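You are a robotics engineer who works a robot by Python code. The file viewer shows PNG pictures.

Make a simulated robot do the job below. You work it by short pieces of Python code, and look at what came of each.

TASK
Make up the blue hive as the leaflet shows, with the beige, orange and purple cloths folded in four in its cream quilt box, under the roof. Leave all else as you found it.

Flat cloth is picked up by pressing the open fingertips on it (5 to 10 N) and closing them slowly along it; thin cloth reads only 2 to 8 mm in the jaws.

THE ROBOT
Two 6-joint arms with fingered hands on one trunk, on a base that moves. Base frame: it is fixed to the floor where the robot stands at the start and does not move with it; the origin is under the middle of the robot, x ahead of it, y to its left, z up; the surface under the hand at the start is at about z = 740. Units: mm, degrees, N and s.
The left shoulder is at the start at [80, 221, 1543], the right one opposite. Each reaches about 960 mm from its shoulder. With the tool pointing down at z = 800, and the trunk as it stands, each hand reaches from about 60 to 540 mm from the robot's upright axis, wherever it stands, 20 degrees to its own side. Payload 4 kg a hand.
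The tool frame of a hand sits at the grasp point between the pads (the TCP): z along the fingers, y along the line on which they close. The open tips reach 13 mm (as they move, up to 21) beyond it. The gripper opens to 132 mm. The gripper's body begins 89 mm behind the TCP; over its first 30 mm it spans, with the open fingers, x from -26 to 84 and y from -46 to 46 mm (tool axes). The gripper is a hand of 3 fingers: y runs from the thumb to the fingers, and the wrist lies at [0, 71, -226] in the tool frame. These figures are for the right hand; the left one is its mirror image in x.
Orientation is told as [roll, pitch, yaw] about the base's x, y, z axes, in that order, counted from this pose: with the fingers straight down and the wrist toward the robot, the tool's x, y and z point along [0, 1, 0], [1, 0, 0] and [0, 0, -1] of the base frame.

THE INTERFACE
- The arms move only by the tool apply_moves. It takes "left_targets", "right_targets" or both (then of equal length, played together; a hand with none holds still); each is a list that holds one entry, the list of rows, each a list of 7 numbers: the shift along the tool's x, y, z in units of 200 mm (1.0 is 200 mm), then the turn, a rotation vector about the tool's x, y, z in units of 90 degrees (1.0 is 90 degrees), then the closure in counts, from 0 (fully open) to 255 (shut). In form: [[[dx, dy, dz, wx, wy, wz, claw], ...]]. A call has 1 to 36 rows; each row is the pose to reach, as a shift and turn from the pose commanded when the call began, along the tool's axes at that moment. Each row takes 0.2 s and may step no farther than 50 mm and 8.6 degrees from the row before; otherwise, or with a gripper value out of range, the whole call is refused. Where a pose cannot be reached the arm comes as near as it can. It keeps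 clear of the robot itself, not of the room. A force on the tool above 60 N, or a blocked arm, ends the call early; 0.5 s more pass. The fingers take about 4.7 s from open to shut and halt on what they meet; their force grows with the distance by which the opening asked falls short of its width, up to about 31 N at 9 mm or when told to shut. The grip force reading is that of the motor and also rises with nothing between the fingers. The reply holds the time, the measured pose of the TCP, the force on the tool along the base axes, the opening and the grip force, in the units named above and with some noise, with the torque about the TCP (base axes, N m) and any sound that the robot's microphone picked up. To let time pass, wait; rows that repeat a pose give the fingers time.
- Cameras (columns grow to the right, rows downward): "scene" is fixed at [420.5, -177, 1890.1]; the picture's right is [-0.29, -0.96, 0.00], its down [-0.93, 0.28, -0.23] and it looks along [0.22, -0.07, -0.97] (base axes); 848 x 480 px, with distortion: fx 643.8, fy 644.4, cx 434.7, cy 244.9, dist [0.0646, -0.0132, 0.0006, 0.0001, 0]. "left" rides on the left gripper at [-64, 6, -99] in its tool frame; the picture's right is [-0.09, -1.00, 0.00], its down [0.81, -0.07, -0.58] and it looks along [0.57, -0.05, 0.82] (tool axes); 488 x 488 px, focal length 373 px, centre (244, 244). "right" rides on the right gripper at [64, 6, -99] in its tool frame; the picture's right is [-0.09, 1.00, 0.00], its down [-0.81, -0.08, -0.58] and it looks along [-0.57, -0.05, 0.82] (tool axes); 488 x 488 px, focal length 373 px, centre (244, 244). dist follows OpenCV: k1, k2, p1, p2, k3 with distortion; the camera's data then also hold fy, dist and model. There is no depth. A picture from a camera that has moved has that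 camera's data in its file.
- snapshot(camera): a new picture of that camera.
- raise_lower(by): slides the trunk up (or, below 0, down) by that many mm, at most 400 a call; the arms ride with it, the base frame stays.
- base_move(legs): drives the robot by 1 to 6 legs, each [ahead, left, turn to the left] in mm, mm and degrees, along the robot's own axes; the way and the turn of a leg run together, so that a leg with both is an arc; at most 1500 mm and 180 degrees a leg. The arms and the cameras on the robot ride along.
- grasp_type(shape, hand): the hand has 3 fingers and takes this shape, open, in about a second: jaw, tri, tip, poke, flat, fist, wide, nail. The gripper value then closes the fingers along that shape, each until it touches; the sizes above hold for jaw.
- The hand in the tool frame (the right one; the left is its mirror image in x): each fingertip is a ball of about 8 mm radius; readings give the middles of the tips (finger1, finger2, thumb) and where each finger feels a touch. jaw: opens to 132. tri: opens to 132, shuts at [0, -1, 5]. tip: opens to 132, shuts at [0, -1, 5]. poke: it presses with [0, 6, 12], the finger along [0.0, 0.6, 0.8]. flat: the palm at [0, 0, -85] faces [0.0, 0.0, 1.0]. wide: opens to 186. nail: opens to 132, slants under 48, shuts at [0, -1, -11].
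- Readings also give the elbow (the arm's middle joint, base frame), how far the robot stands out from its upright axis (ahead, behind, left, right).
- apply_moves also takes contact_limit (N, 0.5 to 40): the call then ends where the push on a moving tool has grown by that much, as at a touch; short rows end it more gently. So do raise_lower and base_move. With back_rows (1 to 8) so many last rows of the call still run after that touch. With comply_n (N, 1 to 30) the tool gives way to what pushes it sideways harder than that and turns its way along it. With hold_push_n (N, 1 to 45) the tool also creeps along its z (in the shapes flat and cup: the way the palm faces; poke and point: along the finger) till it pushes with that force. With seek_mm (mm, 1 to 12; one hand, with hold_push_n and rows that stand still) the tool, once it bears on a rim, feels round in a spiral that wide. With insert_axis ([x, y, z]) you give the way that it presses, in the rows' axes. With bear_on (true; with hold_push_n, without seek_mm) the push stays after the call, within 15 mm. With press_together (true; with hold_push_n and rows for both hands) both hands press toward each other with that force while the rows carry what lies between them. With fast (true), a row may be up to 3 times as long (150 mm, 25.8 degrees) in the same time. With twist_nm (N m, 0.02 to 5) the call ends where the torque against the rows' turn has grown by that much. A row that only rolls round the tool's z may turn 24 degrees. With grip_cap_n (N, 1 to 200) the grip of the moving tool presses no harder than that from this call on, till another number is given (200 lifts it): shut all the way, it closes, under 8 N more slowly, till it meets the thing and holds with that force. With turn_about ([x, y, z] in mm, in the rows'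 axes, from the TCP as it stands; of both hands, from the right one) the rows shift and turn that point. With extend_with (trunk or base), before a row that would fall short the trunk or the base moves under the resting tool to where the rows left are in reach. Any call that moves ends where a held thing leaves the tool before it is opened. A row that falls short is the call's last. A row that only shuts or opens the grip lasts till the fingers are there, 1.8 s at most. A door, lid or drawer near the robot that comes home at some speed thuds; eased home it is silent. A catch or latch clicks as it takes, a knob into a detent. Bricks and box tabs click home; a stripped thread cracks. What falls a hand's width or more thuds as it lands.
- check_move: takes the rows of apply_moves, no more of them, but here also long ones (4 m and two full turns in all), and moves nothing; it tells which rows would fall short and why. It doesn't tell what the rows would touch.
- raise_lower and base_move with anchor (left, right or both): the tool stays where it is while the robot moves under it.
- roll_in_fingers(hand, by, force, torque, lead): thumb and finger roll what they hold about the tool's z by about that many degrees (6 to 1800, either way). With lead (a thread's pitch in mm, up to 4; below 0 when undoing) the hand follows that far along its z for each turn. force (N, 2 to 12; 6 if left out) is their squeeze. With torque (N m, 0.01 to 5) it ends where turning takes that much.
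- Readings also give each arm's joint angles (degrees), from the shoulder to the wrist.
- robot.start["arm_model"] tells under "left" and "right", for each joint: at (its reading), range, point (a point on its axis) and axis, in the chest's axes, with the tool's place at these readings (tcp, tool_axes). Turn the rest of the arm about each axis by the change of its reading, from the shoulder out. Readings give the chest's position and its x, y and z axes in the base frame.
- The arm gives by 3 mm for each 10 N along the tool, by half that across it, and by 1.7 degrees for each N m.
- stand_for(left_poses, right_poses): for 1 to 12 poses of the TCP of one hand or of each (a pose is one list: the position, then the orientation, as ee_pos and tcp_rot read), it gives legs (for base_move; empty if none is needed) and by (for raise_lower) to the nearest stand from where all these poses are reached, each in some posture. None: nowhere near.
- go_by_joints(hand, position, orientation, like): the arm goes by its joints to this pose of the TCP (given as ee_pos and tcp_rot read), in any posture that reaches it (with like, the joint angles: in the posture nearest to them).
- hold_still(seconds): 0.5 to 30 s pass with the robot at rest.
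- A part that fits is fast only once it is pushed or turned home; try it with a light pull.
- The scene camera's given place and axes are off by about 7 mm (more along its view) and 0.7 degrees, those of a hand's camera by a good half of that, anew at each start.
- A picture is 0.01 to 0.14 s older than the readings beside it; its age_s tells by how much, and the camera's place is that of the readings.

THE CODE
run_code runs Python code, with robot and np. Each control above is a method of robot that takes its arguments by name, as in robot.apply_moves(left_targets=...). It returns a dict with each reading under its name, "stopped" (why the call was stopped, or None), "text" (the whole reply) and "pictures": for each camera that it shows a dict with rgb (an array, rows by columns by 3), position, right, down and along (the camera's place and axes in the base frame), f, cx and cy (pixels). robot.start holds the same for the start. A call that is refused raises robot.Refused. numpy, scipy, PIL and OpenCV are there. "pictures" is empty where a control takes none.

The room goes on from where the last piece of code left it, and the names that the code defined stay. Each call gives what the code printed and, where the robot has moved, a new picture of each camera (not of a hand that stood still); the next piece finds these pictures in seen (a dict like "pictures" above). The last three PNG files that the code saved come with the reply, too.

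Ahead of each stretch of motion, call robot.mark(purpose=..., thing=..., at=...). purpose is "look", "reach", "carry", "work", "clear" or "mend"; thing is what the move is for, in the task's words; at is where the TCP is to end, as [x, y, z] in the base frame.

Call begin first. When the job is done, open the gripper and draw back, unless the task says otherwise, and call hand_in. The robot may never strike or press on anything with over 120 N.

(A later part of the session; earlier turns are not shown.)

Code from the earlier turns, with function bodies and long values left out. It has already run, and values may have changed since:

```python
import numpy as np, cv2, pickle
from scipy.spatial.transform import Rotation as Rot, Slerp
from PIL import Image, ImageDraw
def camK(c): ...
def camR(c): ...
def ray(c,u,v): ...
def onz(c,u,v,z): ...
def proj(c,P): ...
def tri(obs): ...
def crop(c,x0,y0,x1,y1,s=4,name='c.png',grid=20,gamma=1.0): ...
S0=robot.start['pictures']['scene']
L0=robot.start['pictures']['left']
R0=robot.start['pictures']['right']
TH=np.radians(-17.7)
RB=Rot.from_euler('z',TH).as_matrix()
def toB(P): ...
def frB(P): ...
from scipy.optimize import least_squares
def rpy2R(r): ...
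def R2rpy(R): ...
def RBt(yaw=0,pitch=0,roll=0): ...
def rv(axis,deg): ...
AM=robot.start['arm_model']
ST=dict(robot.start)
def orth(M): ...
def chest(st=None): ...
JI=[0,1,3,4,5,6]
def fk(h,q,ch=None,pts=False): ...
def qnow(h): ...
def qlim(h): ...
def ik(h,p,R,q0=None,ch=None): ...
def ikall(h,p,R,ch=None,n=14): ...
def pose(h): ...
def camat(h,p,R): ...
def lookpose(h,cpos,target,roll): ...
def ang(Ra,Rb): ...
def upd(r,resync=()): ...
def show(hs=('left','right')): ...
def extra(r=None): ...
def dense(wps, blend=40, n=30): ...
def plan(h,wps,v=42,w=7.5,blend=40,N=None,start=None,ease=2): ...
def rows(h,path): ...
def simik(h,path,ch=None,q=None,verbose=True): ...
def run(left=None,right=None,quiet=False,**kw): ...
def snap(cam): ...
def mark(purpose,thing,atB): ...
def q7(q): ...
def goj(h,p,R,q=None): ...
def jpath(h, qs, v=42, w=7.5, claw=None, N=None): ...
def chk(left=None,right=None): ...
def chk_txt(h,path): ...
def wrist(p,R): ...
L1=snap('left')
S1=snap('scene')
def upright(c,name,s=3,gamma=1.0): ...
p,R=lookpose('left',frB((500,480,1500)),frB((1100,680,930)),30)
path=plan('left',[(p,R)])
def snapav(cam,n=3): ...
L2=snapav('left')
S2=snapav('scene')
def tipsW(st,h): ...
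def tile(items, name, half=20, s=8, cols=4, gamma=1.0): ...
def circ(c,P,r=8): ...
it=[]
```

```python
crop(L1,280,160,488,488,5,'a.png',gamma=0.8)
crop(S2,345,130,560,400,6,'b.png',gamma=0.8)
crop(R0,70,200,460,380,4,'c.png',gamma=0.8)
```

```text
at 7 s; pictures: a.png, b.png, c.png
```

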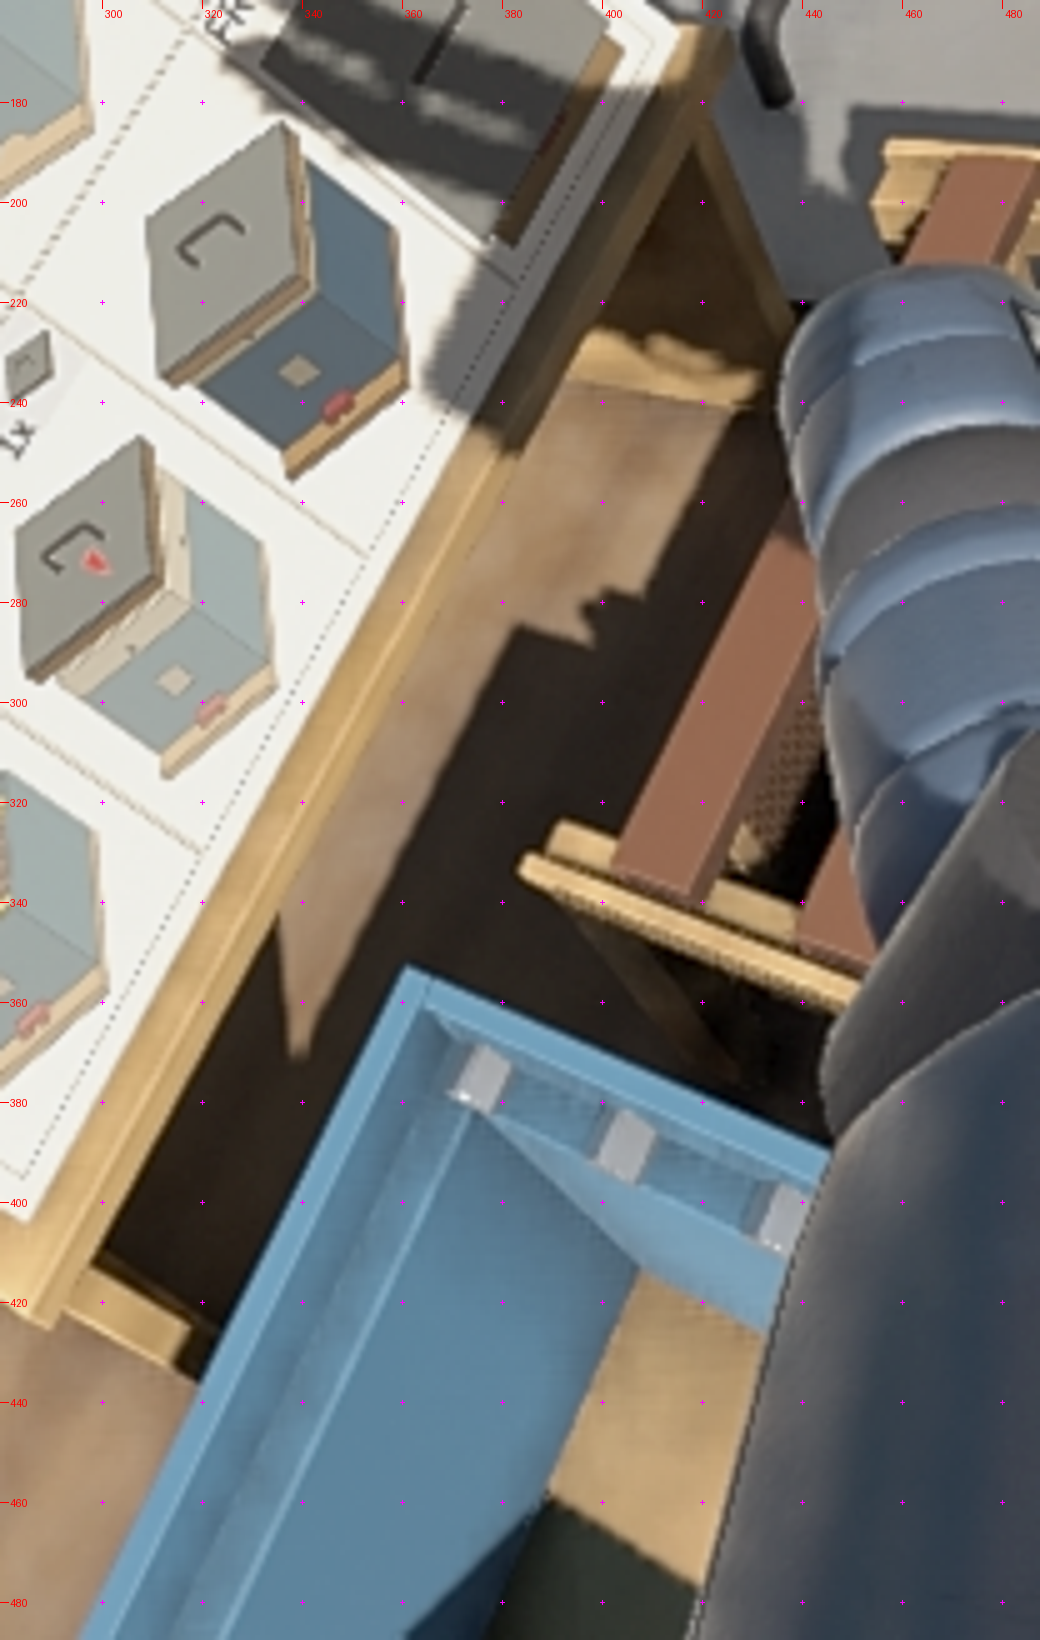

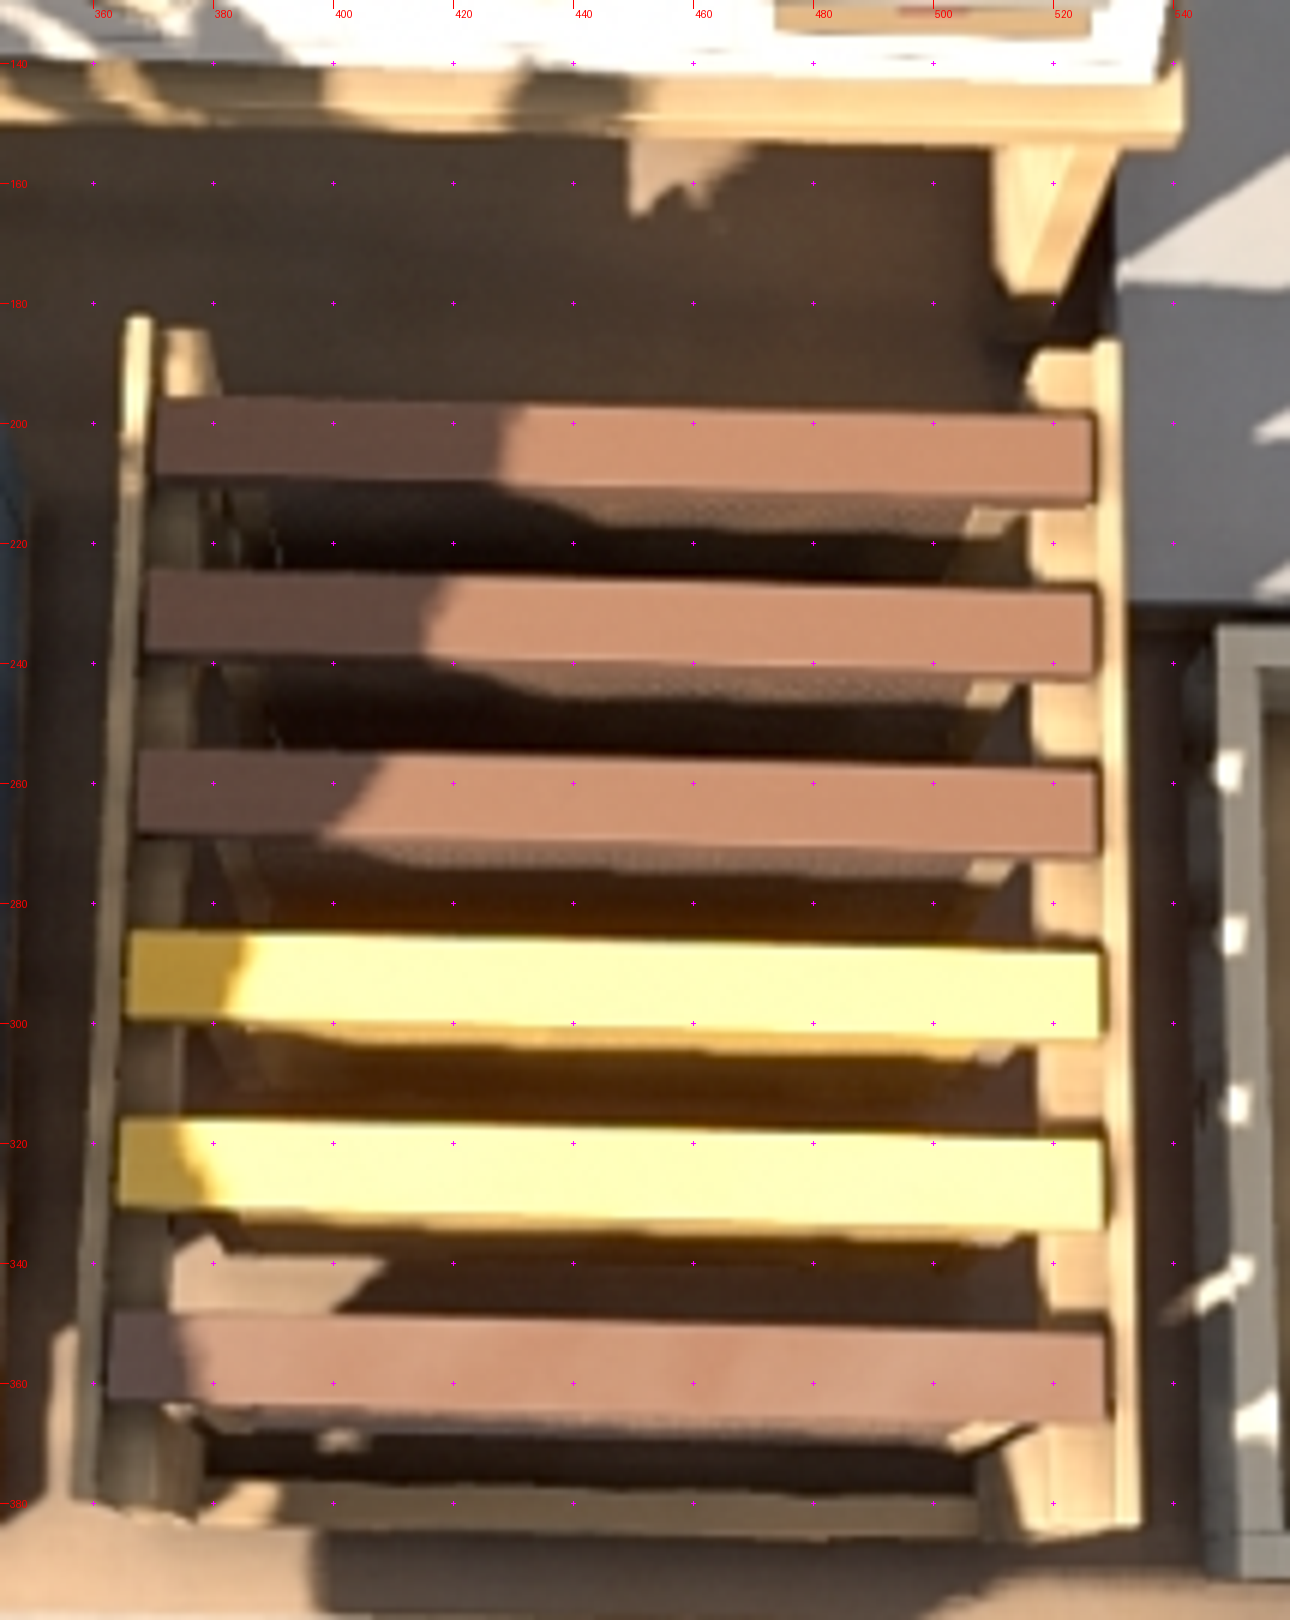

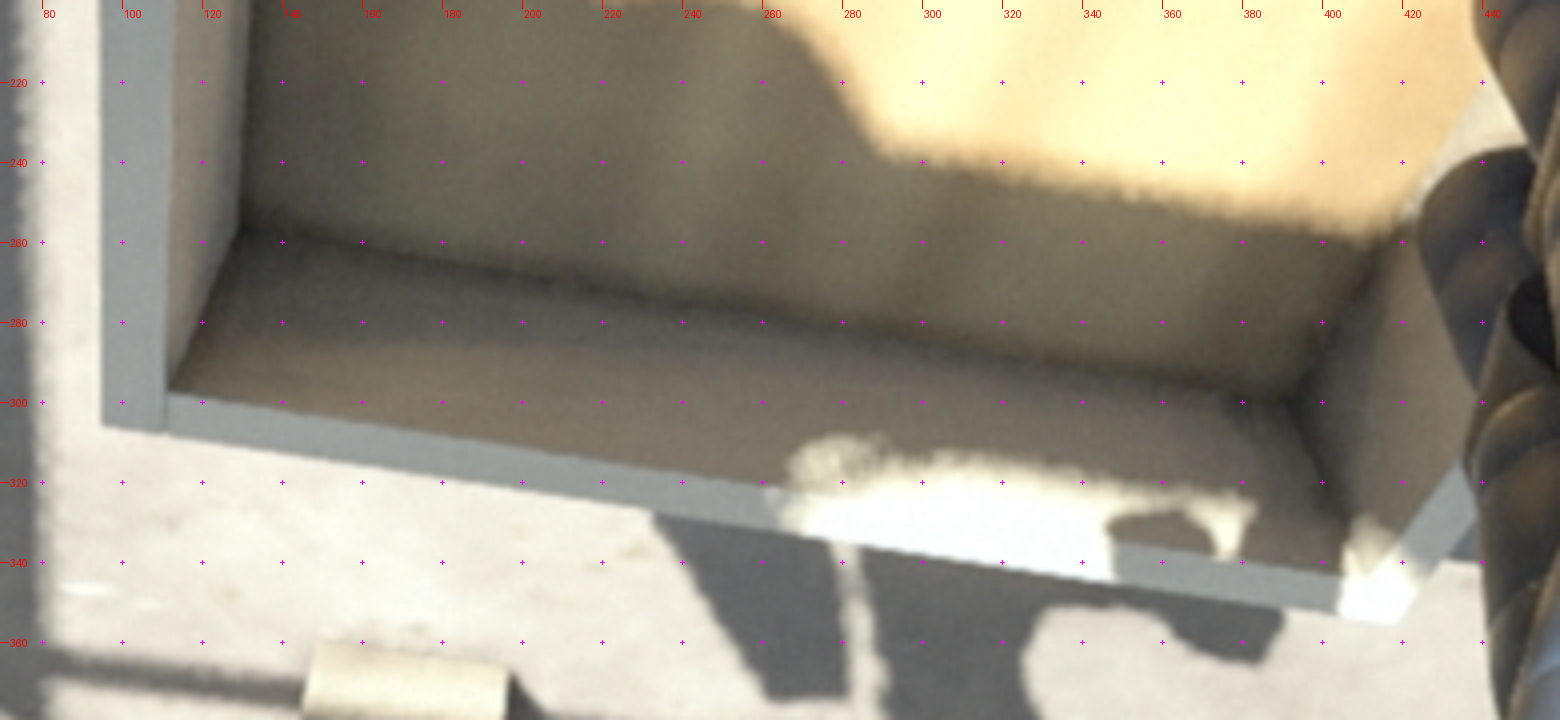

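```python
import copy
CAL={k:np.zeros(6) for k in ('scene','left','right')}
def cal(c,x=None):
    x=CAL[c['name']] if x is None else x
    M=camR(c); d={k:v for k,v in c.items()}
    d['position']=np.array(c['position'])+M@x[:3]; M=M@Rot.from_rotvec(np.radians(x[3:])).as_matrix()
    d['right'],d['down'],d['along']=M.T; return d
OBS={}
def ob(name,c,u,v,s=0.7): OBS.setdefault(name,[]).append((c,u,v,s))
for n,u,v in [('hBL',159.9,173.5),('hBR',335.5,174.7),('hFL',139.7,349.3),('hFR',328.3,348.1),('hiBL',164.5,178.5),('hiBR',330.3,179.7),('hiFL',146.1,343.9),('hiFR',323.3,343.3),
  ('bFL',182.3,386.1),('bFR',342.3,384.9),('rBL',121.9,160.9),('rBR',146.7,163.3),('rFR',140.1,192.7),('rFL',115.1,189.9),('beigeBR',104.5,154.5),('flBL',210.7,218.7),
  ('f6LB',370.8,195.7),('f6LF',370.2,208.5),('f6RB',526.2,198.5),('f5LB',369.3,224.5),('f1LB',363.2,347.7),('f1LF',362.3,362.7),('f2LF',364.3,330.3),('railB',365.8,182.2),('railF',357.2,379.2),('papBR',536.2,143.3),('qFR',717,397.5),('qiFR',709,388.5),('handL',583.5,153.8)]: ob(n,S2,u,v,.5)
ob('purFR',S2,201,44.5,1.5)
for n,u,v in [('hFR',363.2,109.8),('hiFR',348.5,115.5),('hFL',233.2,337.8),('hiFL',228.2,332.2),('bFR',354.2,80.8),('f1LF',410.2,46.5),('f1LB',386.2,34.2),('f2LF',354.8,18.2),('railF',424.8,71.5),('flBL',68.5,178.5)]: ob(n,L0,u,v)
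for n,u,v in [('hBR',360.7,352.3),('hiBR',364.5,362.1),('f6LB',401.7,332.9),('f6LF',417.9,339.1),('f6RB',470.1,190.5),('f5LB',438.9,347.5),('railB',382.7,333.7),('papBR',415.5,165.5),('handL',434.7,178.9),('purFR',171.7,408.9)]: ob(n,L1,u,v)
for n,u,v in [('rBL',348.5,343.8),('rBR',369.5,340.5),('rFR',374.8,367.2),('rFL',352.8,370.5),('hBL',437.5,317.5),('beigeBR',329.5,344.8),('purFR',433.5,198.2)]: ob(n,L2,u,v)
ob('qFR',R0,95,305.8);ob('qiFR',R0,111.5,297.5)
TIPOBS=[(L2,'left',0,2.4,172.1,3),(L2,'left',1,20.5,234.4,3),(L2,'left',2,462,238.7,3),(R0,'right',0,467.6,204,3),(R0,'right',1,451.3,263,3),(R0,'right',2,24.1,267.5,3),
 (S1,'left',2,258.3,239.5,1.5),(S1,'left',0,154.1,104.9,2),(S0,'left',2,306,323,1.5),(S0,'right',0,617.5,293,2.5)]
SAMEZ=[['hBL','hBR','hFL','hFR','hiBL','hiBR','hiFL','hiFR'],['f6LB','f6LF','f6RB','f5LB','f1LB','f1LF','f2LF'],['railB','railF'],['rBL','rBR','rFR','rFL'],['bFL','bFR','flBL'],['qFR','qiFR']]
RECT=[('hFL','hFR','hBR','hBL'),('hiFL','hiFR','hiBR','hiBL')]
PT={}; KNOWNZ={}
def pj(c,P):
    q=(P-c['position'])@np.array([c['right'],c['down'],c['along']]).T; x,y=q[0]/q[2],q[1]/q[2]
    if 'dist' in c:
        k=c['dist']; r2=x*x+y*y; f=1+k[0]*r2+k[1]*r2*r2
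        x,y=x*f+2*k[2]*x*y+k[3]*(r2+2*x*x),y*f+k[2]*(r2+2*y*y)+2*k[3]*x*y
    return np.array([c['f']*x+c['cx'],c.get('fy',c['f'])*y+c['cy']])
def BA(verbose=True):
    names=list(OBS); cams=['scene','left','right']
    for n in names:
        if n not in PT:
            o=OBS[n]; PT[n]=tri([(cal(c),u,v) for c,u,v,s in o])[0] if len(o)>1 else onz(cal(o[0][0]),o[0][1],o[0][2],800)
    pics={id(c):c for n in names for c,*_ in OBS[n]}; pics.update({id(t[0]):t[0] for t in TIPOBS})
    hp=[i for i,c in pics.items() if c['name']!='scene']
    x0=np.r_[np.concatenate([CAL[k] for k in cams]),np.zeros(6*len(hp)),np.concatenate([PT[n] for n in names])]
    tw=[tipsW(t[0]['st'],t[1])[t[2]] for t in TIPOBS]
    def f(x,rep=False):
        C={k:x[6*i:6*i+6] for i,k in enumerate(cams)}; E={i:x[18+6*k:24+6*k] for k,i in enumerate(hp)}
        P=dict(zip(names,x[18+6*len(hp):].reshape(-1,3))); cc={i:cal(c,C[c['name']]+E.get(i,0)) for i,c in pics.items()}; r=[]
        for n in names:
            for c,u,v,s in OBS[n]:
                e=pj(cc[id(c)],P[n])-(u,v); r+=list(e/s)
                if rep and np.abs(e).max()>1.5: print('  res',n,c['name'],e)
        for t,w in zip(TIPOBS,tw):
            e=pj(cal(t[0],C[t[0]['name']]),w)-t[3:5]; r+=list(e/t[5])
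            if rep: print('  tip',t[0]['name'],t[1],t[2],e)
        for g in SAMEZ:
            z=np.array([P[n][2] for n in g]); r+=list((z-z.mean())/.4)
        for n,(z,s) in KNOWNZ.items(): r.append((P[n][2]-z)/s)
        for a,b,c,d in RECT:
            r+=list((P[a]+P[c]-P[b]-P[d])[:2]/.4); r.append((np.linalg.norm(P[a]-P[c])-np.linalg.norm(P[b]-P[d]))/.4)
        r+=list(C['scene']/[7,7,12,.7,.7,.7])+list(C['left']/[4,4,5,.4,.4,.4])+list(C['right']/[4,4,5,.4,.4,.4])
        for e in E.values(): r+=list(e/[.6,.6,.6,.08,.08,.08])
        if rep: return P,C
        return np.array(r)
    s=least_squares(f,x0,loss='soft_l1',f_scale=2,max_nfev=25,x_scale='jac')
    P,C=f(s.x,True); PT.update(P); CAL.update(C)
    print('cost',s.cost,{k:np.round(v,2).tolist() for k,v in C.items()})
    if verbose:
        for n in names: print(n,toB(PT[n]),end='; ')
BA()
```

```text
res hBL scene [3.4 6.2]
  res hBL left [-8.8 13.4]
  res hBR scene [4.  8.7]
  res hBR left [10.3  9.6]
  res hFL scene [-1.  -2.4]
  res hFL left [ 0.4 -9.7]
  res hFR scene [0.2 3.9]
  res hiBL scene [-16.   -0.6]
  res hiBR scene [2.4 0.6]
  res hiBR left [-0.7  8. ]
  res hiFL scene [-19.5   1.1]
  res hiFL left [-1.8  4.2]
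  res hiFR left [-2.5 -1. ]
  res bFL scene [3.3 0.1]
  res bFR left [2.8 3.1]
  res rFR left [ 1.8 -0.2]
  res flBL scene [ 0.2 -3.6]
  res flBL left [ 2.1 -3.2]
  res f6RB left [ 0.3 -3.7]
  res f1LB scene [ 0.4 -6.9]
  res f1LF scene [ 0.5 -7.7]
  res f2LF scene [ 0.3 -6.8]
  res railB left [ 0.2 -2.6]
  res railF scene [ -1.5 -14. ]
  res railF left [ 2.  -0.3]
  res qFR scene [ 0.4 -2.8]
  res qFR right [-5.9 -0.3]
  res qiFR scene [ 0.2 -4.2]
  res handL left [ 0.3 -1.8]
  res purFR scene [8.4 0.6]
  tip left left 0 [ 0.3 -8.3]
  tip left left 1 [-0.8 -6.7]
  tip left left 2 [-10.6  -9.1]
  tip right right 0 [ 1.1 -0.5]
  tip right right 1 [1.9 0.5]
  tip right right 2 [11.4  4.2]
  tip scene left 2 [10.6 -9.2]
  tip scene left 0 [16.2 -8.2]
  tip scene left 2 [ 11.7 -11.7]
  tip scene right 0 [ 8.2 -5.3]
cost 1096.7176192826541 {'scene': [2.02, -3.69, 2.29, 0.17, 0.03, -0.66], 'left': [1.78, 2.79, -2.88, -0.23, 0.28, 0.58], 'right': [0.52, -10.12, -8.05, 0.04, -0.25, 0.36]}
hBL [784.8 388.1 921.2]; hBR [783.5 111.9 932.8]; hFL [525.9 389.4 923.5]; hFR [524.6 113.  923.4]; hiBL [788.2 412.6 917.8]; hiBR [791.2 124.2 924.5]; hiFL [528.4 407.4 922.7]; hiFR [534.9 120.3 923.7]; bFL [473.9 384.5 735.8]; bFR [480.  112.9 762.1]; rBL [857.8 516.8 801.9]; rBR [854.7 474.5 801.9]; rFR [800.4 479.3 801.8]; rFL [804.  521.6 801.9]; beigeBR [873.3 555.2 788.7]; flBL [783.1 377.9 730.6]; f6LB [764.2  61.9 933.8]; f6LF [743.4  61.9 933.8]; f6RB [ 766.8 -178.1  933.6]; f5LB [718.   62.1 933.8]; f1LB [541.4  61.  933.6]; f1LF [520.8  61.1 933.5]; f2LF [566.7  61.  933.6]; railB [782.2  71.3 943.7]; railF [505.5  69.4 943.5]; papBR [ 844.1 -189.9  964.8]; qFR [ 483.9 -497.6  818.6]; qiFR [ 499.6 -485.8  819. ]; handL [ 895.  -299.5  803.1]; purFR [ 967.3  305.2 1011.1];
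at 7 s; pictures: none, as the robot has not moved
```

```python
_ls=least_squares
def least_squares(f,x0,**kw):
    if kw.get('loss')=='soft_l1':
        s=_ls(f,x0,method='lm',max_nfev=15*len(x0)); return _ls(f,s.x,loss='soft_l1',f_scale=2,max_nfev=10)
    return _ls(f,x0,**kw)
BA()
```

```text
tip left left 0 [ 0.2 -2. ]
  tip left left 1 [-1.  1.]
  tip left left 2 [1.1 0.8]
  tip right right 0 [ 0.1 -2.2]
  tip right right 1 [-0.3  0.2]
  tip right right 2 [-1.1 -0.2]
  tip scene left 2 [-1.8  0. ]
  tip scene left 0 [0.6 0.3]
  tip scene left 2 [ 1.3 -2.4]
  tip scene right 0 [0.3 1.1]
cost 21.854985904914223 {'scene': [5.63, -6.62, 8.27, 0.66, 0.6, -0.33], 'left': [-0.47, 0.41, 0.61, 0.1, 0.38, 0.3], 'right': [1.57, -9.25, -4.86, -0.02, 0.21, -0.25]}
hBL [803.7 371.2 936.6]; hBR [808.9 103.6 936.7]; hFL [537.  366.1 936.6]; hFR [542.1  98.6 936.7]; hiBL [795.3 363.4 936.6]; hiBR [800.  111.3 936.6]; hiFL [544.9 358.7 936.7]; hiFR [549.6 106.6 936.6]; bFL [490.9 366.7 755.7]; bFR [496.7  98.3 755.7]; rBL [890.9 520.8 755.9]; rBR [887.6 476.6 755.9]; rFR [830.7 481.8 755.8]; rFL [834.4 525.8 755.9]; beigeBR [906.8 560.2 743.5]; flBL [784.  351.5 755.7]; f6LB [785.   50.4 909.5]; f6LF [763.4  50.4 909.5]; f6RB [ 786.3 -196.3  909.4]; f5LB [736.9  50.8 909.4]; f1LB [545.9  50.4 909.5]; f1LF [524.5  50.2 909.5]; f2LF [572.2  50.7 909.5]; railB [810.   59.8 903.2]; railF [500.6  59.1 903.2]; papBR [ 863.6 -207.   949. ]; qFR [ 490.3 -514.8  803.9]; qiFR [ 502.7 -503.2  804. ]; handL [ 918.6 -322.4  778.3]; purFR [ 985.4  302.9 1003.2];
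at 7 s; pictures: none, as the robot has not moved
```

```python
def T(*obs):
    P,e=tri([(cal(c),u,v) for c,u,v in obs]); return toB(P),e
def Z(c,u,v,z): return toB(onz(cal(c),u,v,z))
def onA(c,u,v,a):
    o,r=ray(cal(c),u,v); o=toB(o); r=toB(r); return o+r*(a-o[0])/r[0]
def onL(c,u,v,l):
    o,r=ray(cal(c),u,v); o=toB(o); r=toB(r); return o+r*(l-o[1])/r[1]
print('rod right end',T((L2,457,76),(L1,70,319)))
print('purple top right',T((L2,434,77),(L1,45,337)))
print('post foot', Z(L1,254,407,742), Z(L2,189,323,742))
print('bracket top', T((L2,440,49),(L1,50,295)))
print('purple FL',T((L2,287,239),(S2,36,39)))
for n,u,v in [('rodL',64,224),('orTL',80,213),('orTR',224,160),('puTL',252,148),('puTR',436,80),('orBL',140,288),('orBR',261,247),('puBL',287,239),('puBR',433.5,198)]:
    print(n,onA(L2,u,v,1000),onA(L2,u,v,1020))
for n,u,v in [('beBL',208,377),('beBR',329.5,345),('benchBL',184,327),('bench back',400,263),('bench left',173,487)]: print(n,Z(L2,u,v,743))
for n,u,v in [('beFR',75,364),('beF',0,362),('edge',0,394),('edge',340,397),('edge',660,404)]: print(n,Z(S2,u,v,743))
for n,u,v in [('beFL',162,407),('bench corner',160,424)]: print(n,Z(L0,u,v,743))
for n,u,v in [('leafTL',91,276),('leafTR',270,43),('leafBL',285,404)]: print(n,onL(L1,u,v,213 if 'L' in n[4:] else -207))
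crop(L0,60,0,380,140,5,'a.png',grid=10)
crop(L0,20,240,260,345,6,'b.png',grid=10,gamma=.6)
crop(S2,300,170,350,360,9,'c.png',grid=10)
```

```text
rod right end (array([1000.7,  260.4, 1200.7]), [0.8, 0.8])
purple top right (array([1002.2,  289.6, 1211. ]), [0.7, 0.7])
post foot [1059.2  259.3  742. ] [1067.5  913.9  742. ]
bracket top (array([1065.8,  255.8, 1212.8]), [0.1, 0.1])
purple FL (array([1001. ,  561.5,  989. ]), [9.2, 9.2])
rodL [1000.   912.2 1203. ] [1020.   929.2 1191.2]
orTL [1000.   871.1 1211.9] [1020.   886.6 1200.4]
orTR [1000.   603.7 1207.9] [1020.   608.5 1196.3]
puTL [1000.   556.2 1209.9] [1020.   559.1 1198.4]
puTR [1000.  288. 1206.] [1020.   280.3 1194.3]
orBL [1000.   892.9  994.7] [1020.   909.2  974.6]
orBR [1000.   617.3 1002. ] [1020.   622.7  982.1]
puBL [1000.   564.8 1001.3] [1020.   568.1  981.4]
puBR [1000.   297.9  988.2] [1020.   290.6  967.9]
beBL [900.8 854.1 743. ]
beBR [906.8 560.5 743. ]
benchBL [1058.5  927.9  743. ]
bench back [1068.5  354.3  743. ]
bench left [688.2 928.2 743. ]
beFR [526.1 554.3 743. ]
beF [528.4 676.8 743. ]
edge [476.1 666.7 743. ]
edge [476.6 103.1 743. ]
edge [ 477.6 -444.1  743. ]
beFL [515.1 847.9 743. ]
bench corner [500.1 917.6 743. ]
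leafTL [1150.7  213.  1147.6]
leafTR [1010.2 -207.  1206.4]
leafBL [896.7 213.  898.8]
at 7 s; pictures: a.png, b.png, c.png
```

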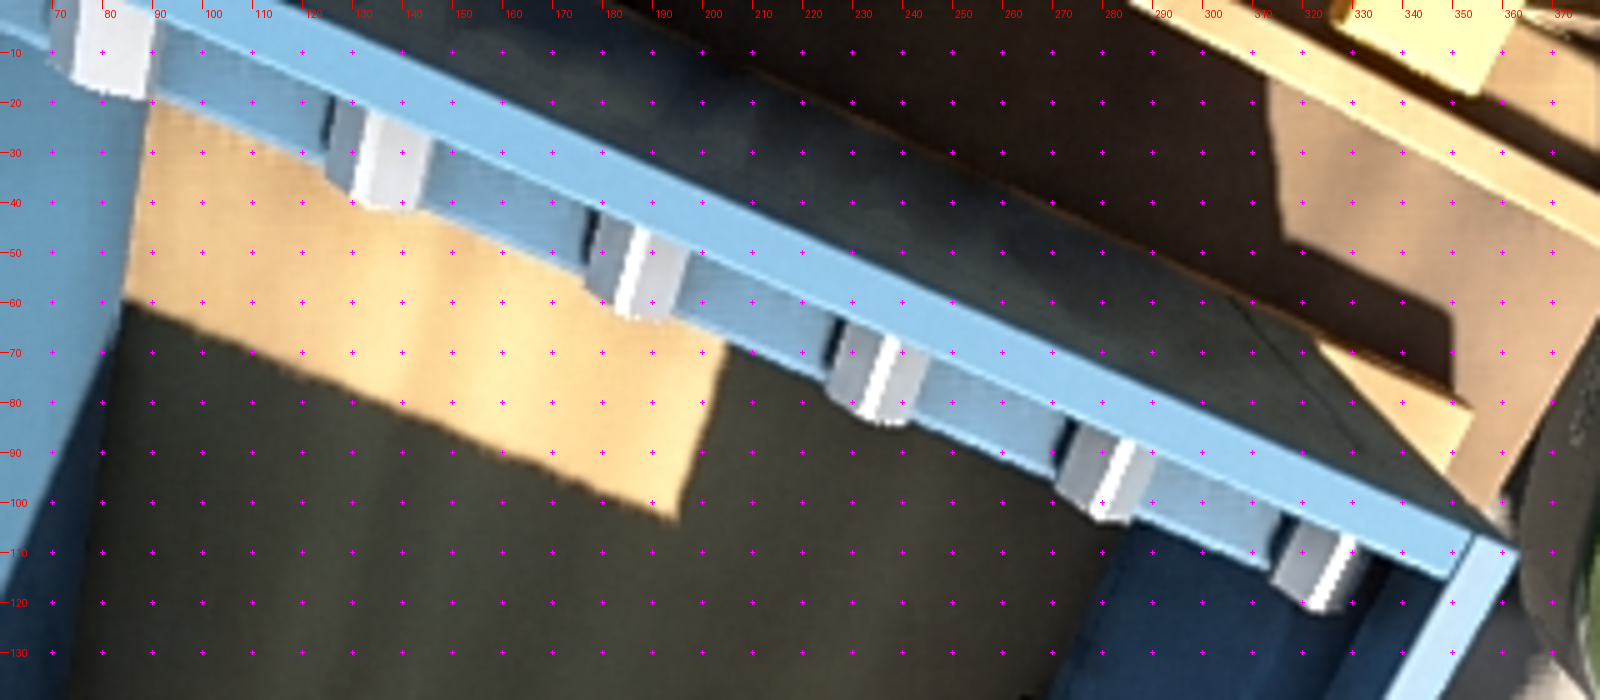

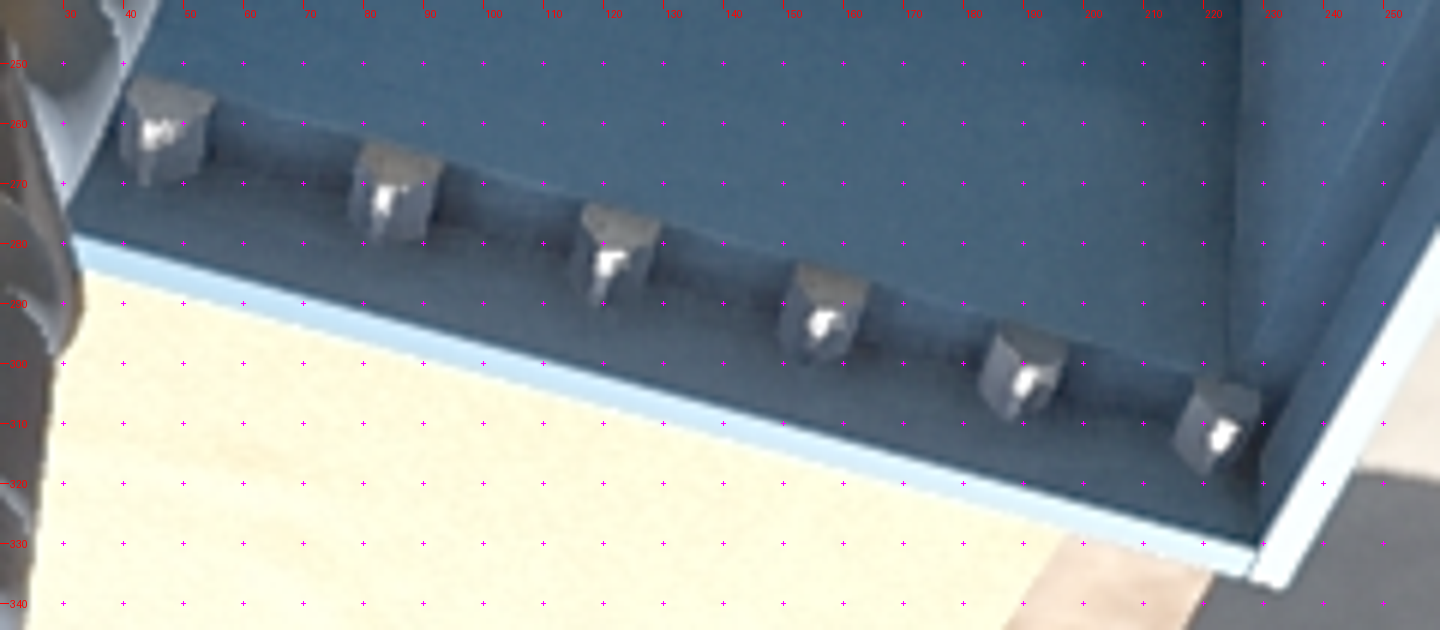

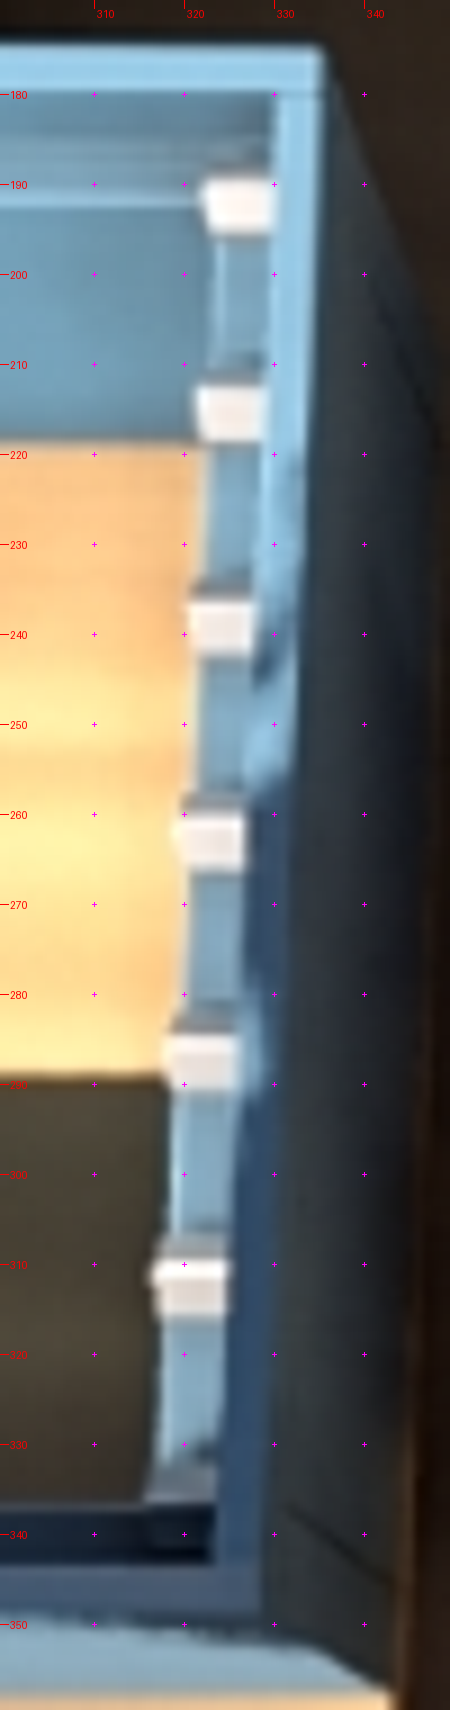

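```python
def hiveframe():
    global HC,HY,RH
    P=np.array([toB(PT[n]) for n in ('hFL','hFR','hBR','hBL')]); HC=P.mean(0)
    d=(P[2]+P[3]-P[0]-P[1])/2; e=(P[0]+P[3]-P[1]-P[2])/2
    HY=(np.degrees(np.arctan2(d[1],d[0]))+np.degrees(np.arctan2(-e[0],e[1])))/2; RH=rv([0,0,1],HY)
    print('hive',HC,round(HY,2),np.linalg.norm(d),np.linalg.norm(e))
hiveframe()
def toH(Pb): return (np.array(Pb)-[HC[0],HC[1],0])@RH
def frH(Ph): return np.array(Ph,float)@RH.T+[HC[0],HC[1],0]
print(toH(T((L0,185,62),(S2,318.7,261))[0]),toH(T((L1,372,378.5),(S2,321.7,190.3))[0]),toH(T((L0,157,293),(S2,166,285.7))[0]))
for z in (905,915,920):
    print(z,[toH(Z(L0,u,v,z))[:2] for u,v in [(323,121),(279.5,103),(233.5,83.5),(184.5,62),(131.5,40),(75,17)]])
    print(z,[toH(Z(L0,u,v,z))[:2] for u,v in [(223,312),(190.5,303),(156.5,293),(121,283),(84,272.5),(46,261)]])
for z in (895,900,905,910):
    print(z,'ledge edge',toH(Z(L0,124,31.5,z)),toH(Z(L0,313,113,z)),toH(Z(L0,100,269,z)),toH(Z(S2,319,295,z)),toH(Z(S2,170,272,z)),'spacer w',toH(Z(L0,176,56,z))[0],toH(Z(L0,194,62,z))[0])
```

```text
hive [672.9 234.9 936.6] 1.1 266.7857039688341 267.6495118224571
[  -1.9 -113.1  926.9] [ 111.5 -111.6  925.4] [-38.8 113.1 921.6]
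905 [array([-120. , -109.6]), array([ -80.3, -109.2]), array([ -40.4, -109.2]), array([  -0.3, -109.7]), array([  40.2, -109.3]), array([  80.6, -108.7])]
905 [array([-119.3,  130.1]), array([-79.6, 130.1]), array([-39.5, 129.3]), array([  0.5, 129. ]), array([ 40.3, 128.7]), array([ 79.5, 127.4])]
915 [array([-116.9, -111.6]), array([ -78.4, -111.3]), array([ -39.8, -111.2]), array([  -1. , -111.7]), array([  38.2, -111.4]), array([  77.4, -110.7])]
915 [array([-116.1,  120.5]), array([-77.7, 120.5]), array([-38.9, 119.6]), array([ -0.2, 119.4]), array([ 38.3, 119.1]), array([ 76.3, 117.8])]
920 [array([-115.3, -112.6]), array([ -77.4, -112.3]), array([ -39.5, -112.2]), array([  -1.3, -112.7]), array([  37.3, -112.4]), array([  75.7, -111.8])]
920 [array([-114.5,  115.6]), array([-76.7, 115.6]), array([-38.6, 114.8]), array([ -0.6, 114.6]), array([ 37.4, 114.2]), array([ 74.7, 113. ])]
895 ledge edge [  48.5 -110.8  895. ] [-112.1 -110.4  895. ] [ 26.6 126.8 895. ] [ -48.3 -109.5  895. ] [-12.4 120.2 895. ] spacer w 7.716234529638696 -6.558747849821049
900 ledge edge [  47.5 -111.8  900. ] [-110.6 -111.3  900. ] [ 25.9 122.2 900. ] [ -49.2 -110.4  900. ] [-13.4 118.2 900. ] spacer w 7.275681398017258 -6.777939388814109
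905 ledge edge [  46.4 -112.7  905. ] [-109.2 -112.3  905. ] [ 25.2 117.5 905. ] [ -50.  -111.2  905. ] [-14.4 116.2 905. ] spacer w 6.835128266395594 -6.99713092780728
910 ledge edge [  45.3 -113.7  910. ] [-107.8 -113.2  910. ] [ 24.4 112.9 910. ] [ -50.8 -112.   910. ] [-15.4 114.2 910. ] spacer w 6.394575134774043 -7.216322466800339
at 7 s; pictures: none, as the robot has not moved
```

```python
for z in (150,250,350):
    print(z,[onz(cal(L0),u,v,z)[:2] for u,v in [(440,170),(485,173),(378,115),(398,60),(365,110)]])
ZC={}
for h in ('left','right'):
    m=AM[h]; R=np.eye(3); t=np.zeros(3); P=[];A=[]
    for k,i in enumerate(JI):
        p=np.array(m['point'][i]); P.append(R@p+t); A.append(R@np.array(m['axis'][i]))
        r=rv(m['axis'][i],-m['at'][i]); t=R@(p-r@p)+t; R=R@r
    cp,cR=chest(robot.start)
    ZC[h]=dict(P=[cR@p for p in P],A=[cR@a for a in A],tcp=cR@(R@np.array(m['tcp'])+t),R=cR@R@orth(np.array(m['tool_axes']).T))
    print(h,ZC[h]['P'],[np.round(a,3).tolist() for a in ZC[h]['A']],ZC[h]['tcp'],np.round(ZC[h]['R'],3).tolist(),ZC[h]['R'].T@(ZC[h]['P'][4]-ZC[h]['tcp']))
```

```text
150 [array([-13.3, 276.6]), array([-157.1,  273.7]), array([227.9, 131. ]), array([218.1, -11.4]), array([268.4, 120.9])]
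250 [array([ 48.3, 237.6]), array([-82.1, 235. ]), array([266.8, 105.6]), array([257.9, -23.4]), array([303.5,  96.5])]
350 [array([109.8, 198.6]), array([ -7.1, 196.3]), array([305.8,  80.3]), array([297.8, -35.4]), array([338.7,  72. ])]
left [array([ 74.9, 223.4, 103.7]), array([ 75. , 223.4,   0.1]), array([ 113. ,  223.4, -374.8]), array([  75. ,  223.5, -484.2]), array([  75. ,  223.5, -716.8]), array([  75. ,  223.5, -786.9])] [[0.0, -0.0, 1.0], [0.0, -1.0, -0.0], [0.0, -1.0, -0.0], [0.0, 0.0, 1.0], [0.0, -1.0, 0.0], [0.0, 0.0, 1.0]] [ 165.9  223.4 -935.2] [[-0.0, 0.766, 0.643], [1.0, 0.0, 0.0], [-0.0, 0.643, -0.766]] [   0.1   70.7 -225.7]
right [array([  74.9, -218.3,  103.8]), array([  74.9, -218.2,    0.2]), array([ 112.9, -218.2, -374.8]), array([  74.9, -218.2, -484.3]), array([  74.9, -218.2, -716.8]), array([  74.8, -218.2, -786.8])] [[0.0, 0.0, -1.0], [-0.0, -1.0, -0.0], [-0.0, -1.0, -0.0], [-0.0, 0.0, -1.0], [0.0, -1.0, -0.0], [-0.0, 0.0, -1.0]] [ 165.7 -218.2 -935.1] [[-0.0, 0.766, 0.643], [1.0, -0.0, 0.0], [0.0, 0.643, -0.766]] [   0.    70.7 -225.6]
at 7 s; pictures: none, as the robot has not moved
```

```python
RT0=np.array([[0,.766,.643],[1,0,0],[0,.643,-.766]]); RT0=orth(RT0)
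LO=np.array([-107,-66,2,-164,-115,-172.]);HI=np.array([107,124,147,164,115,172.])
def Rz(a): c,s=np.cos(a),np.sin(a); return np.array([[c,-s,0],[s,c,0],[0,0,1]])
def Ry(a): c,s=np.cos(a),np.sin(a); return np.array([[c,0,s],[0,1,0],[-s,0,c]])
Lu=np.hypot(38,375);Lf=np.hypot(38,342);au=np.arctan2(38,375);af=np.arctan2(38,342)
def stand_now():
    x,y,hd=ST['robot x, y, heading']; b=toB([x,y,0]); return (b[0],b[1],hd-np.degrees(TH),ST['chest position'][2])
def aik(h,pB,RBm,stand,flip=False,pts=False):
    # pB,RBm in bench axes; stand=(a,l,heading in bench axes,chest z)
    s=1 if h=='left' else -1; Rs=Rz(np.radians(stand[2]))
    w=Rs.T@(np.array(pB)+RBm@np.array([0,70.7,-225.7])-[stand[0],stand[1],stand[3]])-[85,s*221-(3 if s>0 else 3)+3-0,0]
    q1=np.arctan2(w[1],w[0]); r=np.hypot(w[0],w[1]); d=np.hypot(r,w[2])
    if d>Lu+Lf: return None
    b=np.arccos(np.clip((d*d-Lu*Lu-Lf*Lf)/(2*Lu*Lf),-1,1)); q4=b+au+af
    q2=np.arctan2(r,-w[2])-np.arctan2(Lf*np.sin(b),Lu+Lf*np.cos(b))-au
    M=(Rz(q1)@Ry(-(q2+q4))).T@Rs.T@RBm@RT0.T
    be=np.arccos(np.clip(M[2,2],-1,1))
    if not flip: a=np.arctan2(M[1,2],M[0,2]); c=np.arctan2(M[2,1],-M[2,0])
    else: be=-be; a=np.arctan2(-M[1,2],-M[0,2]); c=np.arctan2(-M[2,1],M[2,0])
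    q=np.degrees([s*q1,q2,q4,s*a,-be,s*c])
    if pts:
        S=np.array([85,s*221,0.]); E=S+Rz(q1)@Ry(-q2)@np.array([38,0,-375.]); o=np.array([stand[0],stand[1],stand[3]])
        return q,[Rs@S+o,Rs@E+o,Rs@(w+S)+o]
    return q
def OB_(yaw=0,pitch=0,roll=0): return rpy2R([roll,pitch,yaw])
def marg(q):
    if q is None: return -99
    return min((q-LO).min(),(HI-q).min(),(q[2]-22),abs(q[4])-5)
for h in ('left','right'):
    p,R=pose(h); print(qnow(h),aik(h,toB(p),RB.T@R,stand_now()))
def smarg(h,poses,stand,flip=False):
    m=999;prev=None
    for p,R in poses:
        q=aik(h,p,R,stand,flip); m=min(m,marg(q))
        if m<-20: return m
        if prev is not None and np.abs(q-prev)[[3,5]].max()>170: return -50
        prev=q
    return m
def framesposes(yaw):
    R=OB_(yaw); return [(np.array([a,l,z]),R) for a,l in ((535,-73),(775,-73),(768,236),(578,233)) for z in (905,1110)]
import itertools
for h in ('left','right'):
  for yaw in (0,180):
    for flip in (False,True):
        res=[(smarg(h,framesposes(yaw),st,flip),st) for st in itertools.product((100,175,250),range(-300,701,100),(-30,0,30),(1200,1300,1400,1500,1580))]
        res.sort(key=lambda x:-x[0]); print(h,yaw,flip,[(round(m),s) for m,s in res[:5]])
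```

```text
[  25.4   34.1  107.7   67.2 -104.3   35.7] [  25.1   34.2  107.    66.8 -104.    35.5]
[  35.9   23.2   60.   -24.6 -115.3  -40.1] [  35.8   24.    58.6  -24.6 -114.9  -39.8]
left 0 False [(-20, (250, 300, 0, 1200)), (-20, (250, 200, 30, 1200)), (-20, (175, -200, -30, 1500)), (-20, (175, 100, 30, 1300)), (-20, (250, 200, 30, 1400))]
left 0 True [(-20, (250, 300, 0, 1200)), (-20, (250, 200, 30, 1200)), (-20, (175, -200, -30, 1500)), (-20, (175, 100, 30, 1300)), (-20, (250, 200, 30, 1400))]
left 180 False [(5, (175, 200, -30, 1580)), (4, (250, 100, 0, 1580)), (4, (100, 200, -30, 1500)), (1, (175, 100, 0, 1500)), (0, (250, 300, -30, 1500))]
left 180 True [(0, (250, 300, -30, 1500)), (-1, (250, 200, 0, 1500)), (-1, (250, 200, -30, 1580)), (-3, (175, 200, 0, 1400)), (-4, (175, 200, -30, 1580))]
right 0 False [(-20, (100, -200, 0, 1580)), (-20, (175, 500, 0, 1580)), (-20, (250, 300, 30, 1580)), (-20, (175, 100, 30, 1500)), (-20, (250, -100, 30, 1400))]
right 0 True [(-20, (100, -200, 0, 1580)), (-20, (175, 500, 0, 1580)), (-20, (250, 300, 30, 1580)), (-20, (175, 100, 30, 1500)), (-20, (250, -100, 30, 1400))]
right 180 False [(4, (250, -100, 30, 1580)), (4, (100, 500, 30, 1500)), (1, (175, 500, 30, 1580)), (0, (250, 600, -30, 1400)), (0, (250, 600, 0, 1500))]
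right 180 True [(4, (250, -100, 30, 1580)), (-2, (250, 600, 0, 1500)), (-3, (175, -100, 30, 1500)), (-4, (250, 0, 0, 1500)), (-4, (175, 500, 30, 1580))]
at 7 s; pictures: none, as the robot has not moved
```

```python
def stand_from_sh(h,a,l,z,hd=0):
    s=1 if h=='left' else -1; o=Rz(np.radians(hd))@np.array([85,s*221,0]); return (a-o[0],l-o[1],hd,z)
for h in ('left','right'):
  for yaw in (0,180):
    for flip in (False,True):
        ps=framesposes(yaw)
        res=[(smarg(h,ps,stand_from_sh(h,a,l,z),flip),(a,l,z)) for a,l,z in itertools.product(range(100,451,35),range(-400,601,40),range(1200,1590,48))]
        res.sort(key=lambda x:-x[0]); print(h,yaw,flip,[(round(m),s) for m,s in res[:6]])
```

```text
left 0 False [(-20, (450, 120, 1584)), (-20, (135, 0, 1488)), (-20, (170, 400, 1440)), (-20, (450, 400, 1392)), (-20, (310, 440, 1200)), (-20, (415, 480, 1296))]
left 0 True [(-20, (450, 120, 1584)), (-20, (135, 0, 1488)), (-20, (170, 400, 1440)), (-20, (450, 400, 1392)), (-20, (310, 440, 1200)), (-20, (415, 480, 1296))]
left 180 False [(5, (310, 360, 1536)), (5, (380, 360, 1584)), (5, (450, 400, 1584)), (4, (275, 360, 1488)), (4, (415, -240, 1584)), (4, (415, 440, 1536))]
left 180 True [(5, (450, 400, 1584)), (4, (415, 440, 1536)), (4, (450, -240, 1584)), (3, (415, 400, 1584)), (3, (415, -240, 1584)), (3, (450, 440, 1536))]
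right 0 False [(-20, (450, 120, 1584)), (-20, (135, 0, 1488)), (-20, (170, 400, 1440)), (-20, (450, 400, 1392)), (-20, (310, 440, 1200)), (-20, (415, 480, 1296))]
right 0 True [(-20, (450, 120, 1584)), (-20, (135, 0, 1488)), (-20, (170, 400, 1440)), (-20, (450, 400, 1392)), (-20, (310, 440, 1200)), (-20, (415, 480, 1296))]
right 180 False [(5, (310, 360, 1536)), (5, (380, 360, 1584)), (5, (450, 400, 1584)), (4, (275, 360, 1488)), (4, (415, -240, 1584)), (4, (415, 440, 1536))]
right 180 True [(5, (450, 400, 1584)), (4, (415, 440, 1536)), (4, (450, -240, 1584)), (3, (415, 400, 1584)), (3, (415, -240, 1584)), (3, (450, 440, 1536))]
at 7 s; pictures: none, as the robot has not moved
```

```python
st=stand_from_sh('left',310,360,1536)
for p,R in framesposes(180): print(p,aik('left',p,R,st))
# map: TCP offset from shoulder, feasibility for tool down, for several TCP depths under the shoulder
def fmap(h,R,dz):
    st=stand_from_sh(h,0,0,0); out=[]
    for a in range(850,-1,-50):
        s=''
        for l in range(700,-701,-50):
            m=[marg(aik(h,np.array([a,l,dz]),R,st,f)) for f in (0,1)]
            s+=' ' if m[0]<=-99 else ('#' if m[0]>8 else '+' if m[0]>0 else 'f' if m[1]>0 else '.')
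        out.append(s)
    return out
for yaw in (0,180,90):
    ms=[fmap('left',OB_(yaw),dz) for dz in (-200,-350,-500,-650,-800)]
    print('yaw',yaw)
    for i,a in enumerate(range(850,-1,-50)): print('%4d'%a,'|'.join(m[i] for m in ms))
```

```text
|                             |                             
 700                              |                             |                             |                             |                             
 650                              |                             |                             |                             |                             
 600          ...........         |          .........          |                             |                             |                             
 550        ...............       |        .............        |          .........          |                             |                             
 500       .................      |      .................      |        .............        |            +++++            |                             
 450      ...................     |     ...................     |      +...............+      |         +++.....+++         |                             
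 400     .....................    |    .....................    |     +.................+     |        ++.........++        |                             
 350    .......................   |   .......................   |    +...................+    |      .#+...........+#.      |            .+#+.            
 300   .........................  |  +.......................+  |   ++...................++   |      #++...........++#      |          #########          
 250   .........................  |  .........................  |   +.....................+   |     ##++...........++##     |         ###########         
 200  ........................... | +.........................+ |  ++.....................++  |    ###++...........++###    |        #############        
 150  ........................... | +.........................+ |  #+.....................+#  |    ###+++.........+++###    |       ###############       
 100 .............................| +.........................+ |  #++...................++#  |   +####+++.......+++####+   |      .###############.      
  50 +...........................+| +.........................+ | +##++.................++##+ |   ########++...++########   |      #################      
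   0 +...........................+|+++.......................+++| ###++++.............++++### |   ##########+++##########   |      #################      
yaw 180
 850                              |                             |                             |                             |                             
 800                              |                             |                             |                             |                             
 750           #+.....+#          |          .++...++.          |                             |                             |                             
 700        .##++.....++##.       |        ###++...++###        |          +#+...+#+          |                             |                             
 650       ####++.....++####      |      +####++...++####+      |        ####+...+####        |             ...             |                             
 600      #####++.....++#####     |     ######++...++######     |      +#####+...+#####+      |          ###+.+###          |                             
 550     ######++.....++######    |    #######++...++#######    |     +######+...+######+     |        #####+.+#####        |                             
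 500    #####++++.....++++#####   |   ########++...++########   |    +#######+...+#######+    |       ######+.+######       |             ...             
 450   ####+++...........+++####  |  .########++...++########.  |    ########+...+########    |      #######+.+#######      |          +###.###+          
 400   ###++...............++###  |  #########++...++#########  |   #########++.++#########   |     ########+.+########     |         #####.#####         
 350  ###+...................+### | +##########+...+##########+ |  +##########+.+##########+  |    +########+.+########+    |        ######.######        
 300  ##+.....................+## | ######++++++...++++++###### |  ###########+.+###########  |    ##########.##########    |       #######.#######       
 250  #+.......................+# | ####++++++.......++++++#### |  ###########+.+###########  |   +##########.##########+   |       #######.#######       
 200 +++.......................+++| ###+++...............+++### | +##########++.++##########+ |   ###########.###########   |      ########.########      
 150 #+.........................+#|+##++...................++##+| ##########+++.+++########## |   ###########.###########   |      ########.########      
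 100 #+.........................+#|##++.....................++##| ##########+++.+++########## |   ###########.###########   |      ########.########      
  50 +...........................+|##+.......................+##| ####++++++++...++++++++#### |   #########+...+#########   |      ######+...+######      
   0 +...........................+|+++.......................+++| ###++++.............++++### |   ###++++.........++++###   |      ++++.........++++      
yaw 90
 850                              |                             |                             |                             |                             
 800                              |                             |                             |                             |                             
 750                              |                             |                             |                             |                             
 700             .+++##+          |              +##+           |                             |                             |                             
 650           ......+++###       |          +++++######+       |             +####+          |                             |                             
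 600         ..........++####     |        +.....+++######.     |          +##########+       |                             |                             
 550        .............+####    |       .........++#######    |        +++++##########      |            +######+         |                             
 500       ...............+####   |      ...........++#######   |       ++...+++#########+    |          ###########+       |                             
 450      .................+####  |     .............++#######  |      +......+++#########+   |         ##############      |                             
 400     ..................++#### |    ..............++#######+ |     +........++##########+  |       .################     |            .######          
 350    ....................+####.|    ...............++####### |     .........++###########  |       #++++#############    |           ##########        
 300    ....................++####|   ................++########|    ...........+############ |      +++++++#############   |          ############       
 250   ......................+####|   ................++########|    ...........+############ |     ++....++#############   |         ##############      
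 200   ......................+++++|  .................++########|   ............+############+|     +......+##############  |        ###############+     
 150   ......................+++++|  ..................+#+++++++|   ............+++###########|     +.......+#############  |        ################     
 100   ...........................|  ..................+++++++++|   ............++++###+++++++|    +........+#############  |       .################     
  50   ...........................|  ...........................|   ............++++++++......|    +.........+######++++++. |       +################.    
   0   ...........................|  ...........................|   ..........................|    +.........+#............ |       #########.........
at 7 s; pictures: none, as the robot has not moved
```

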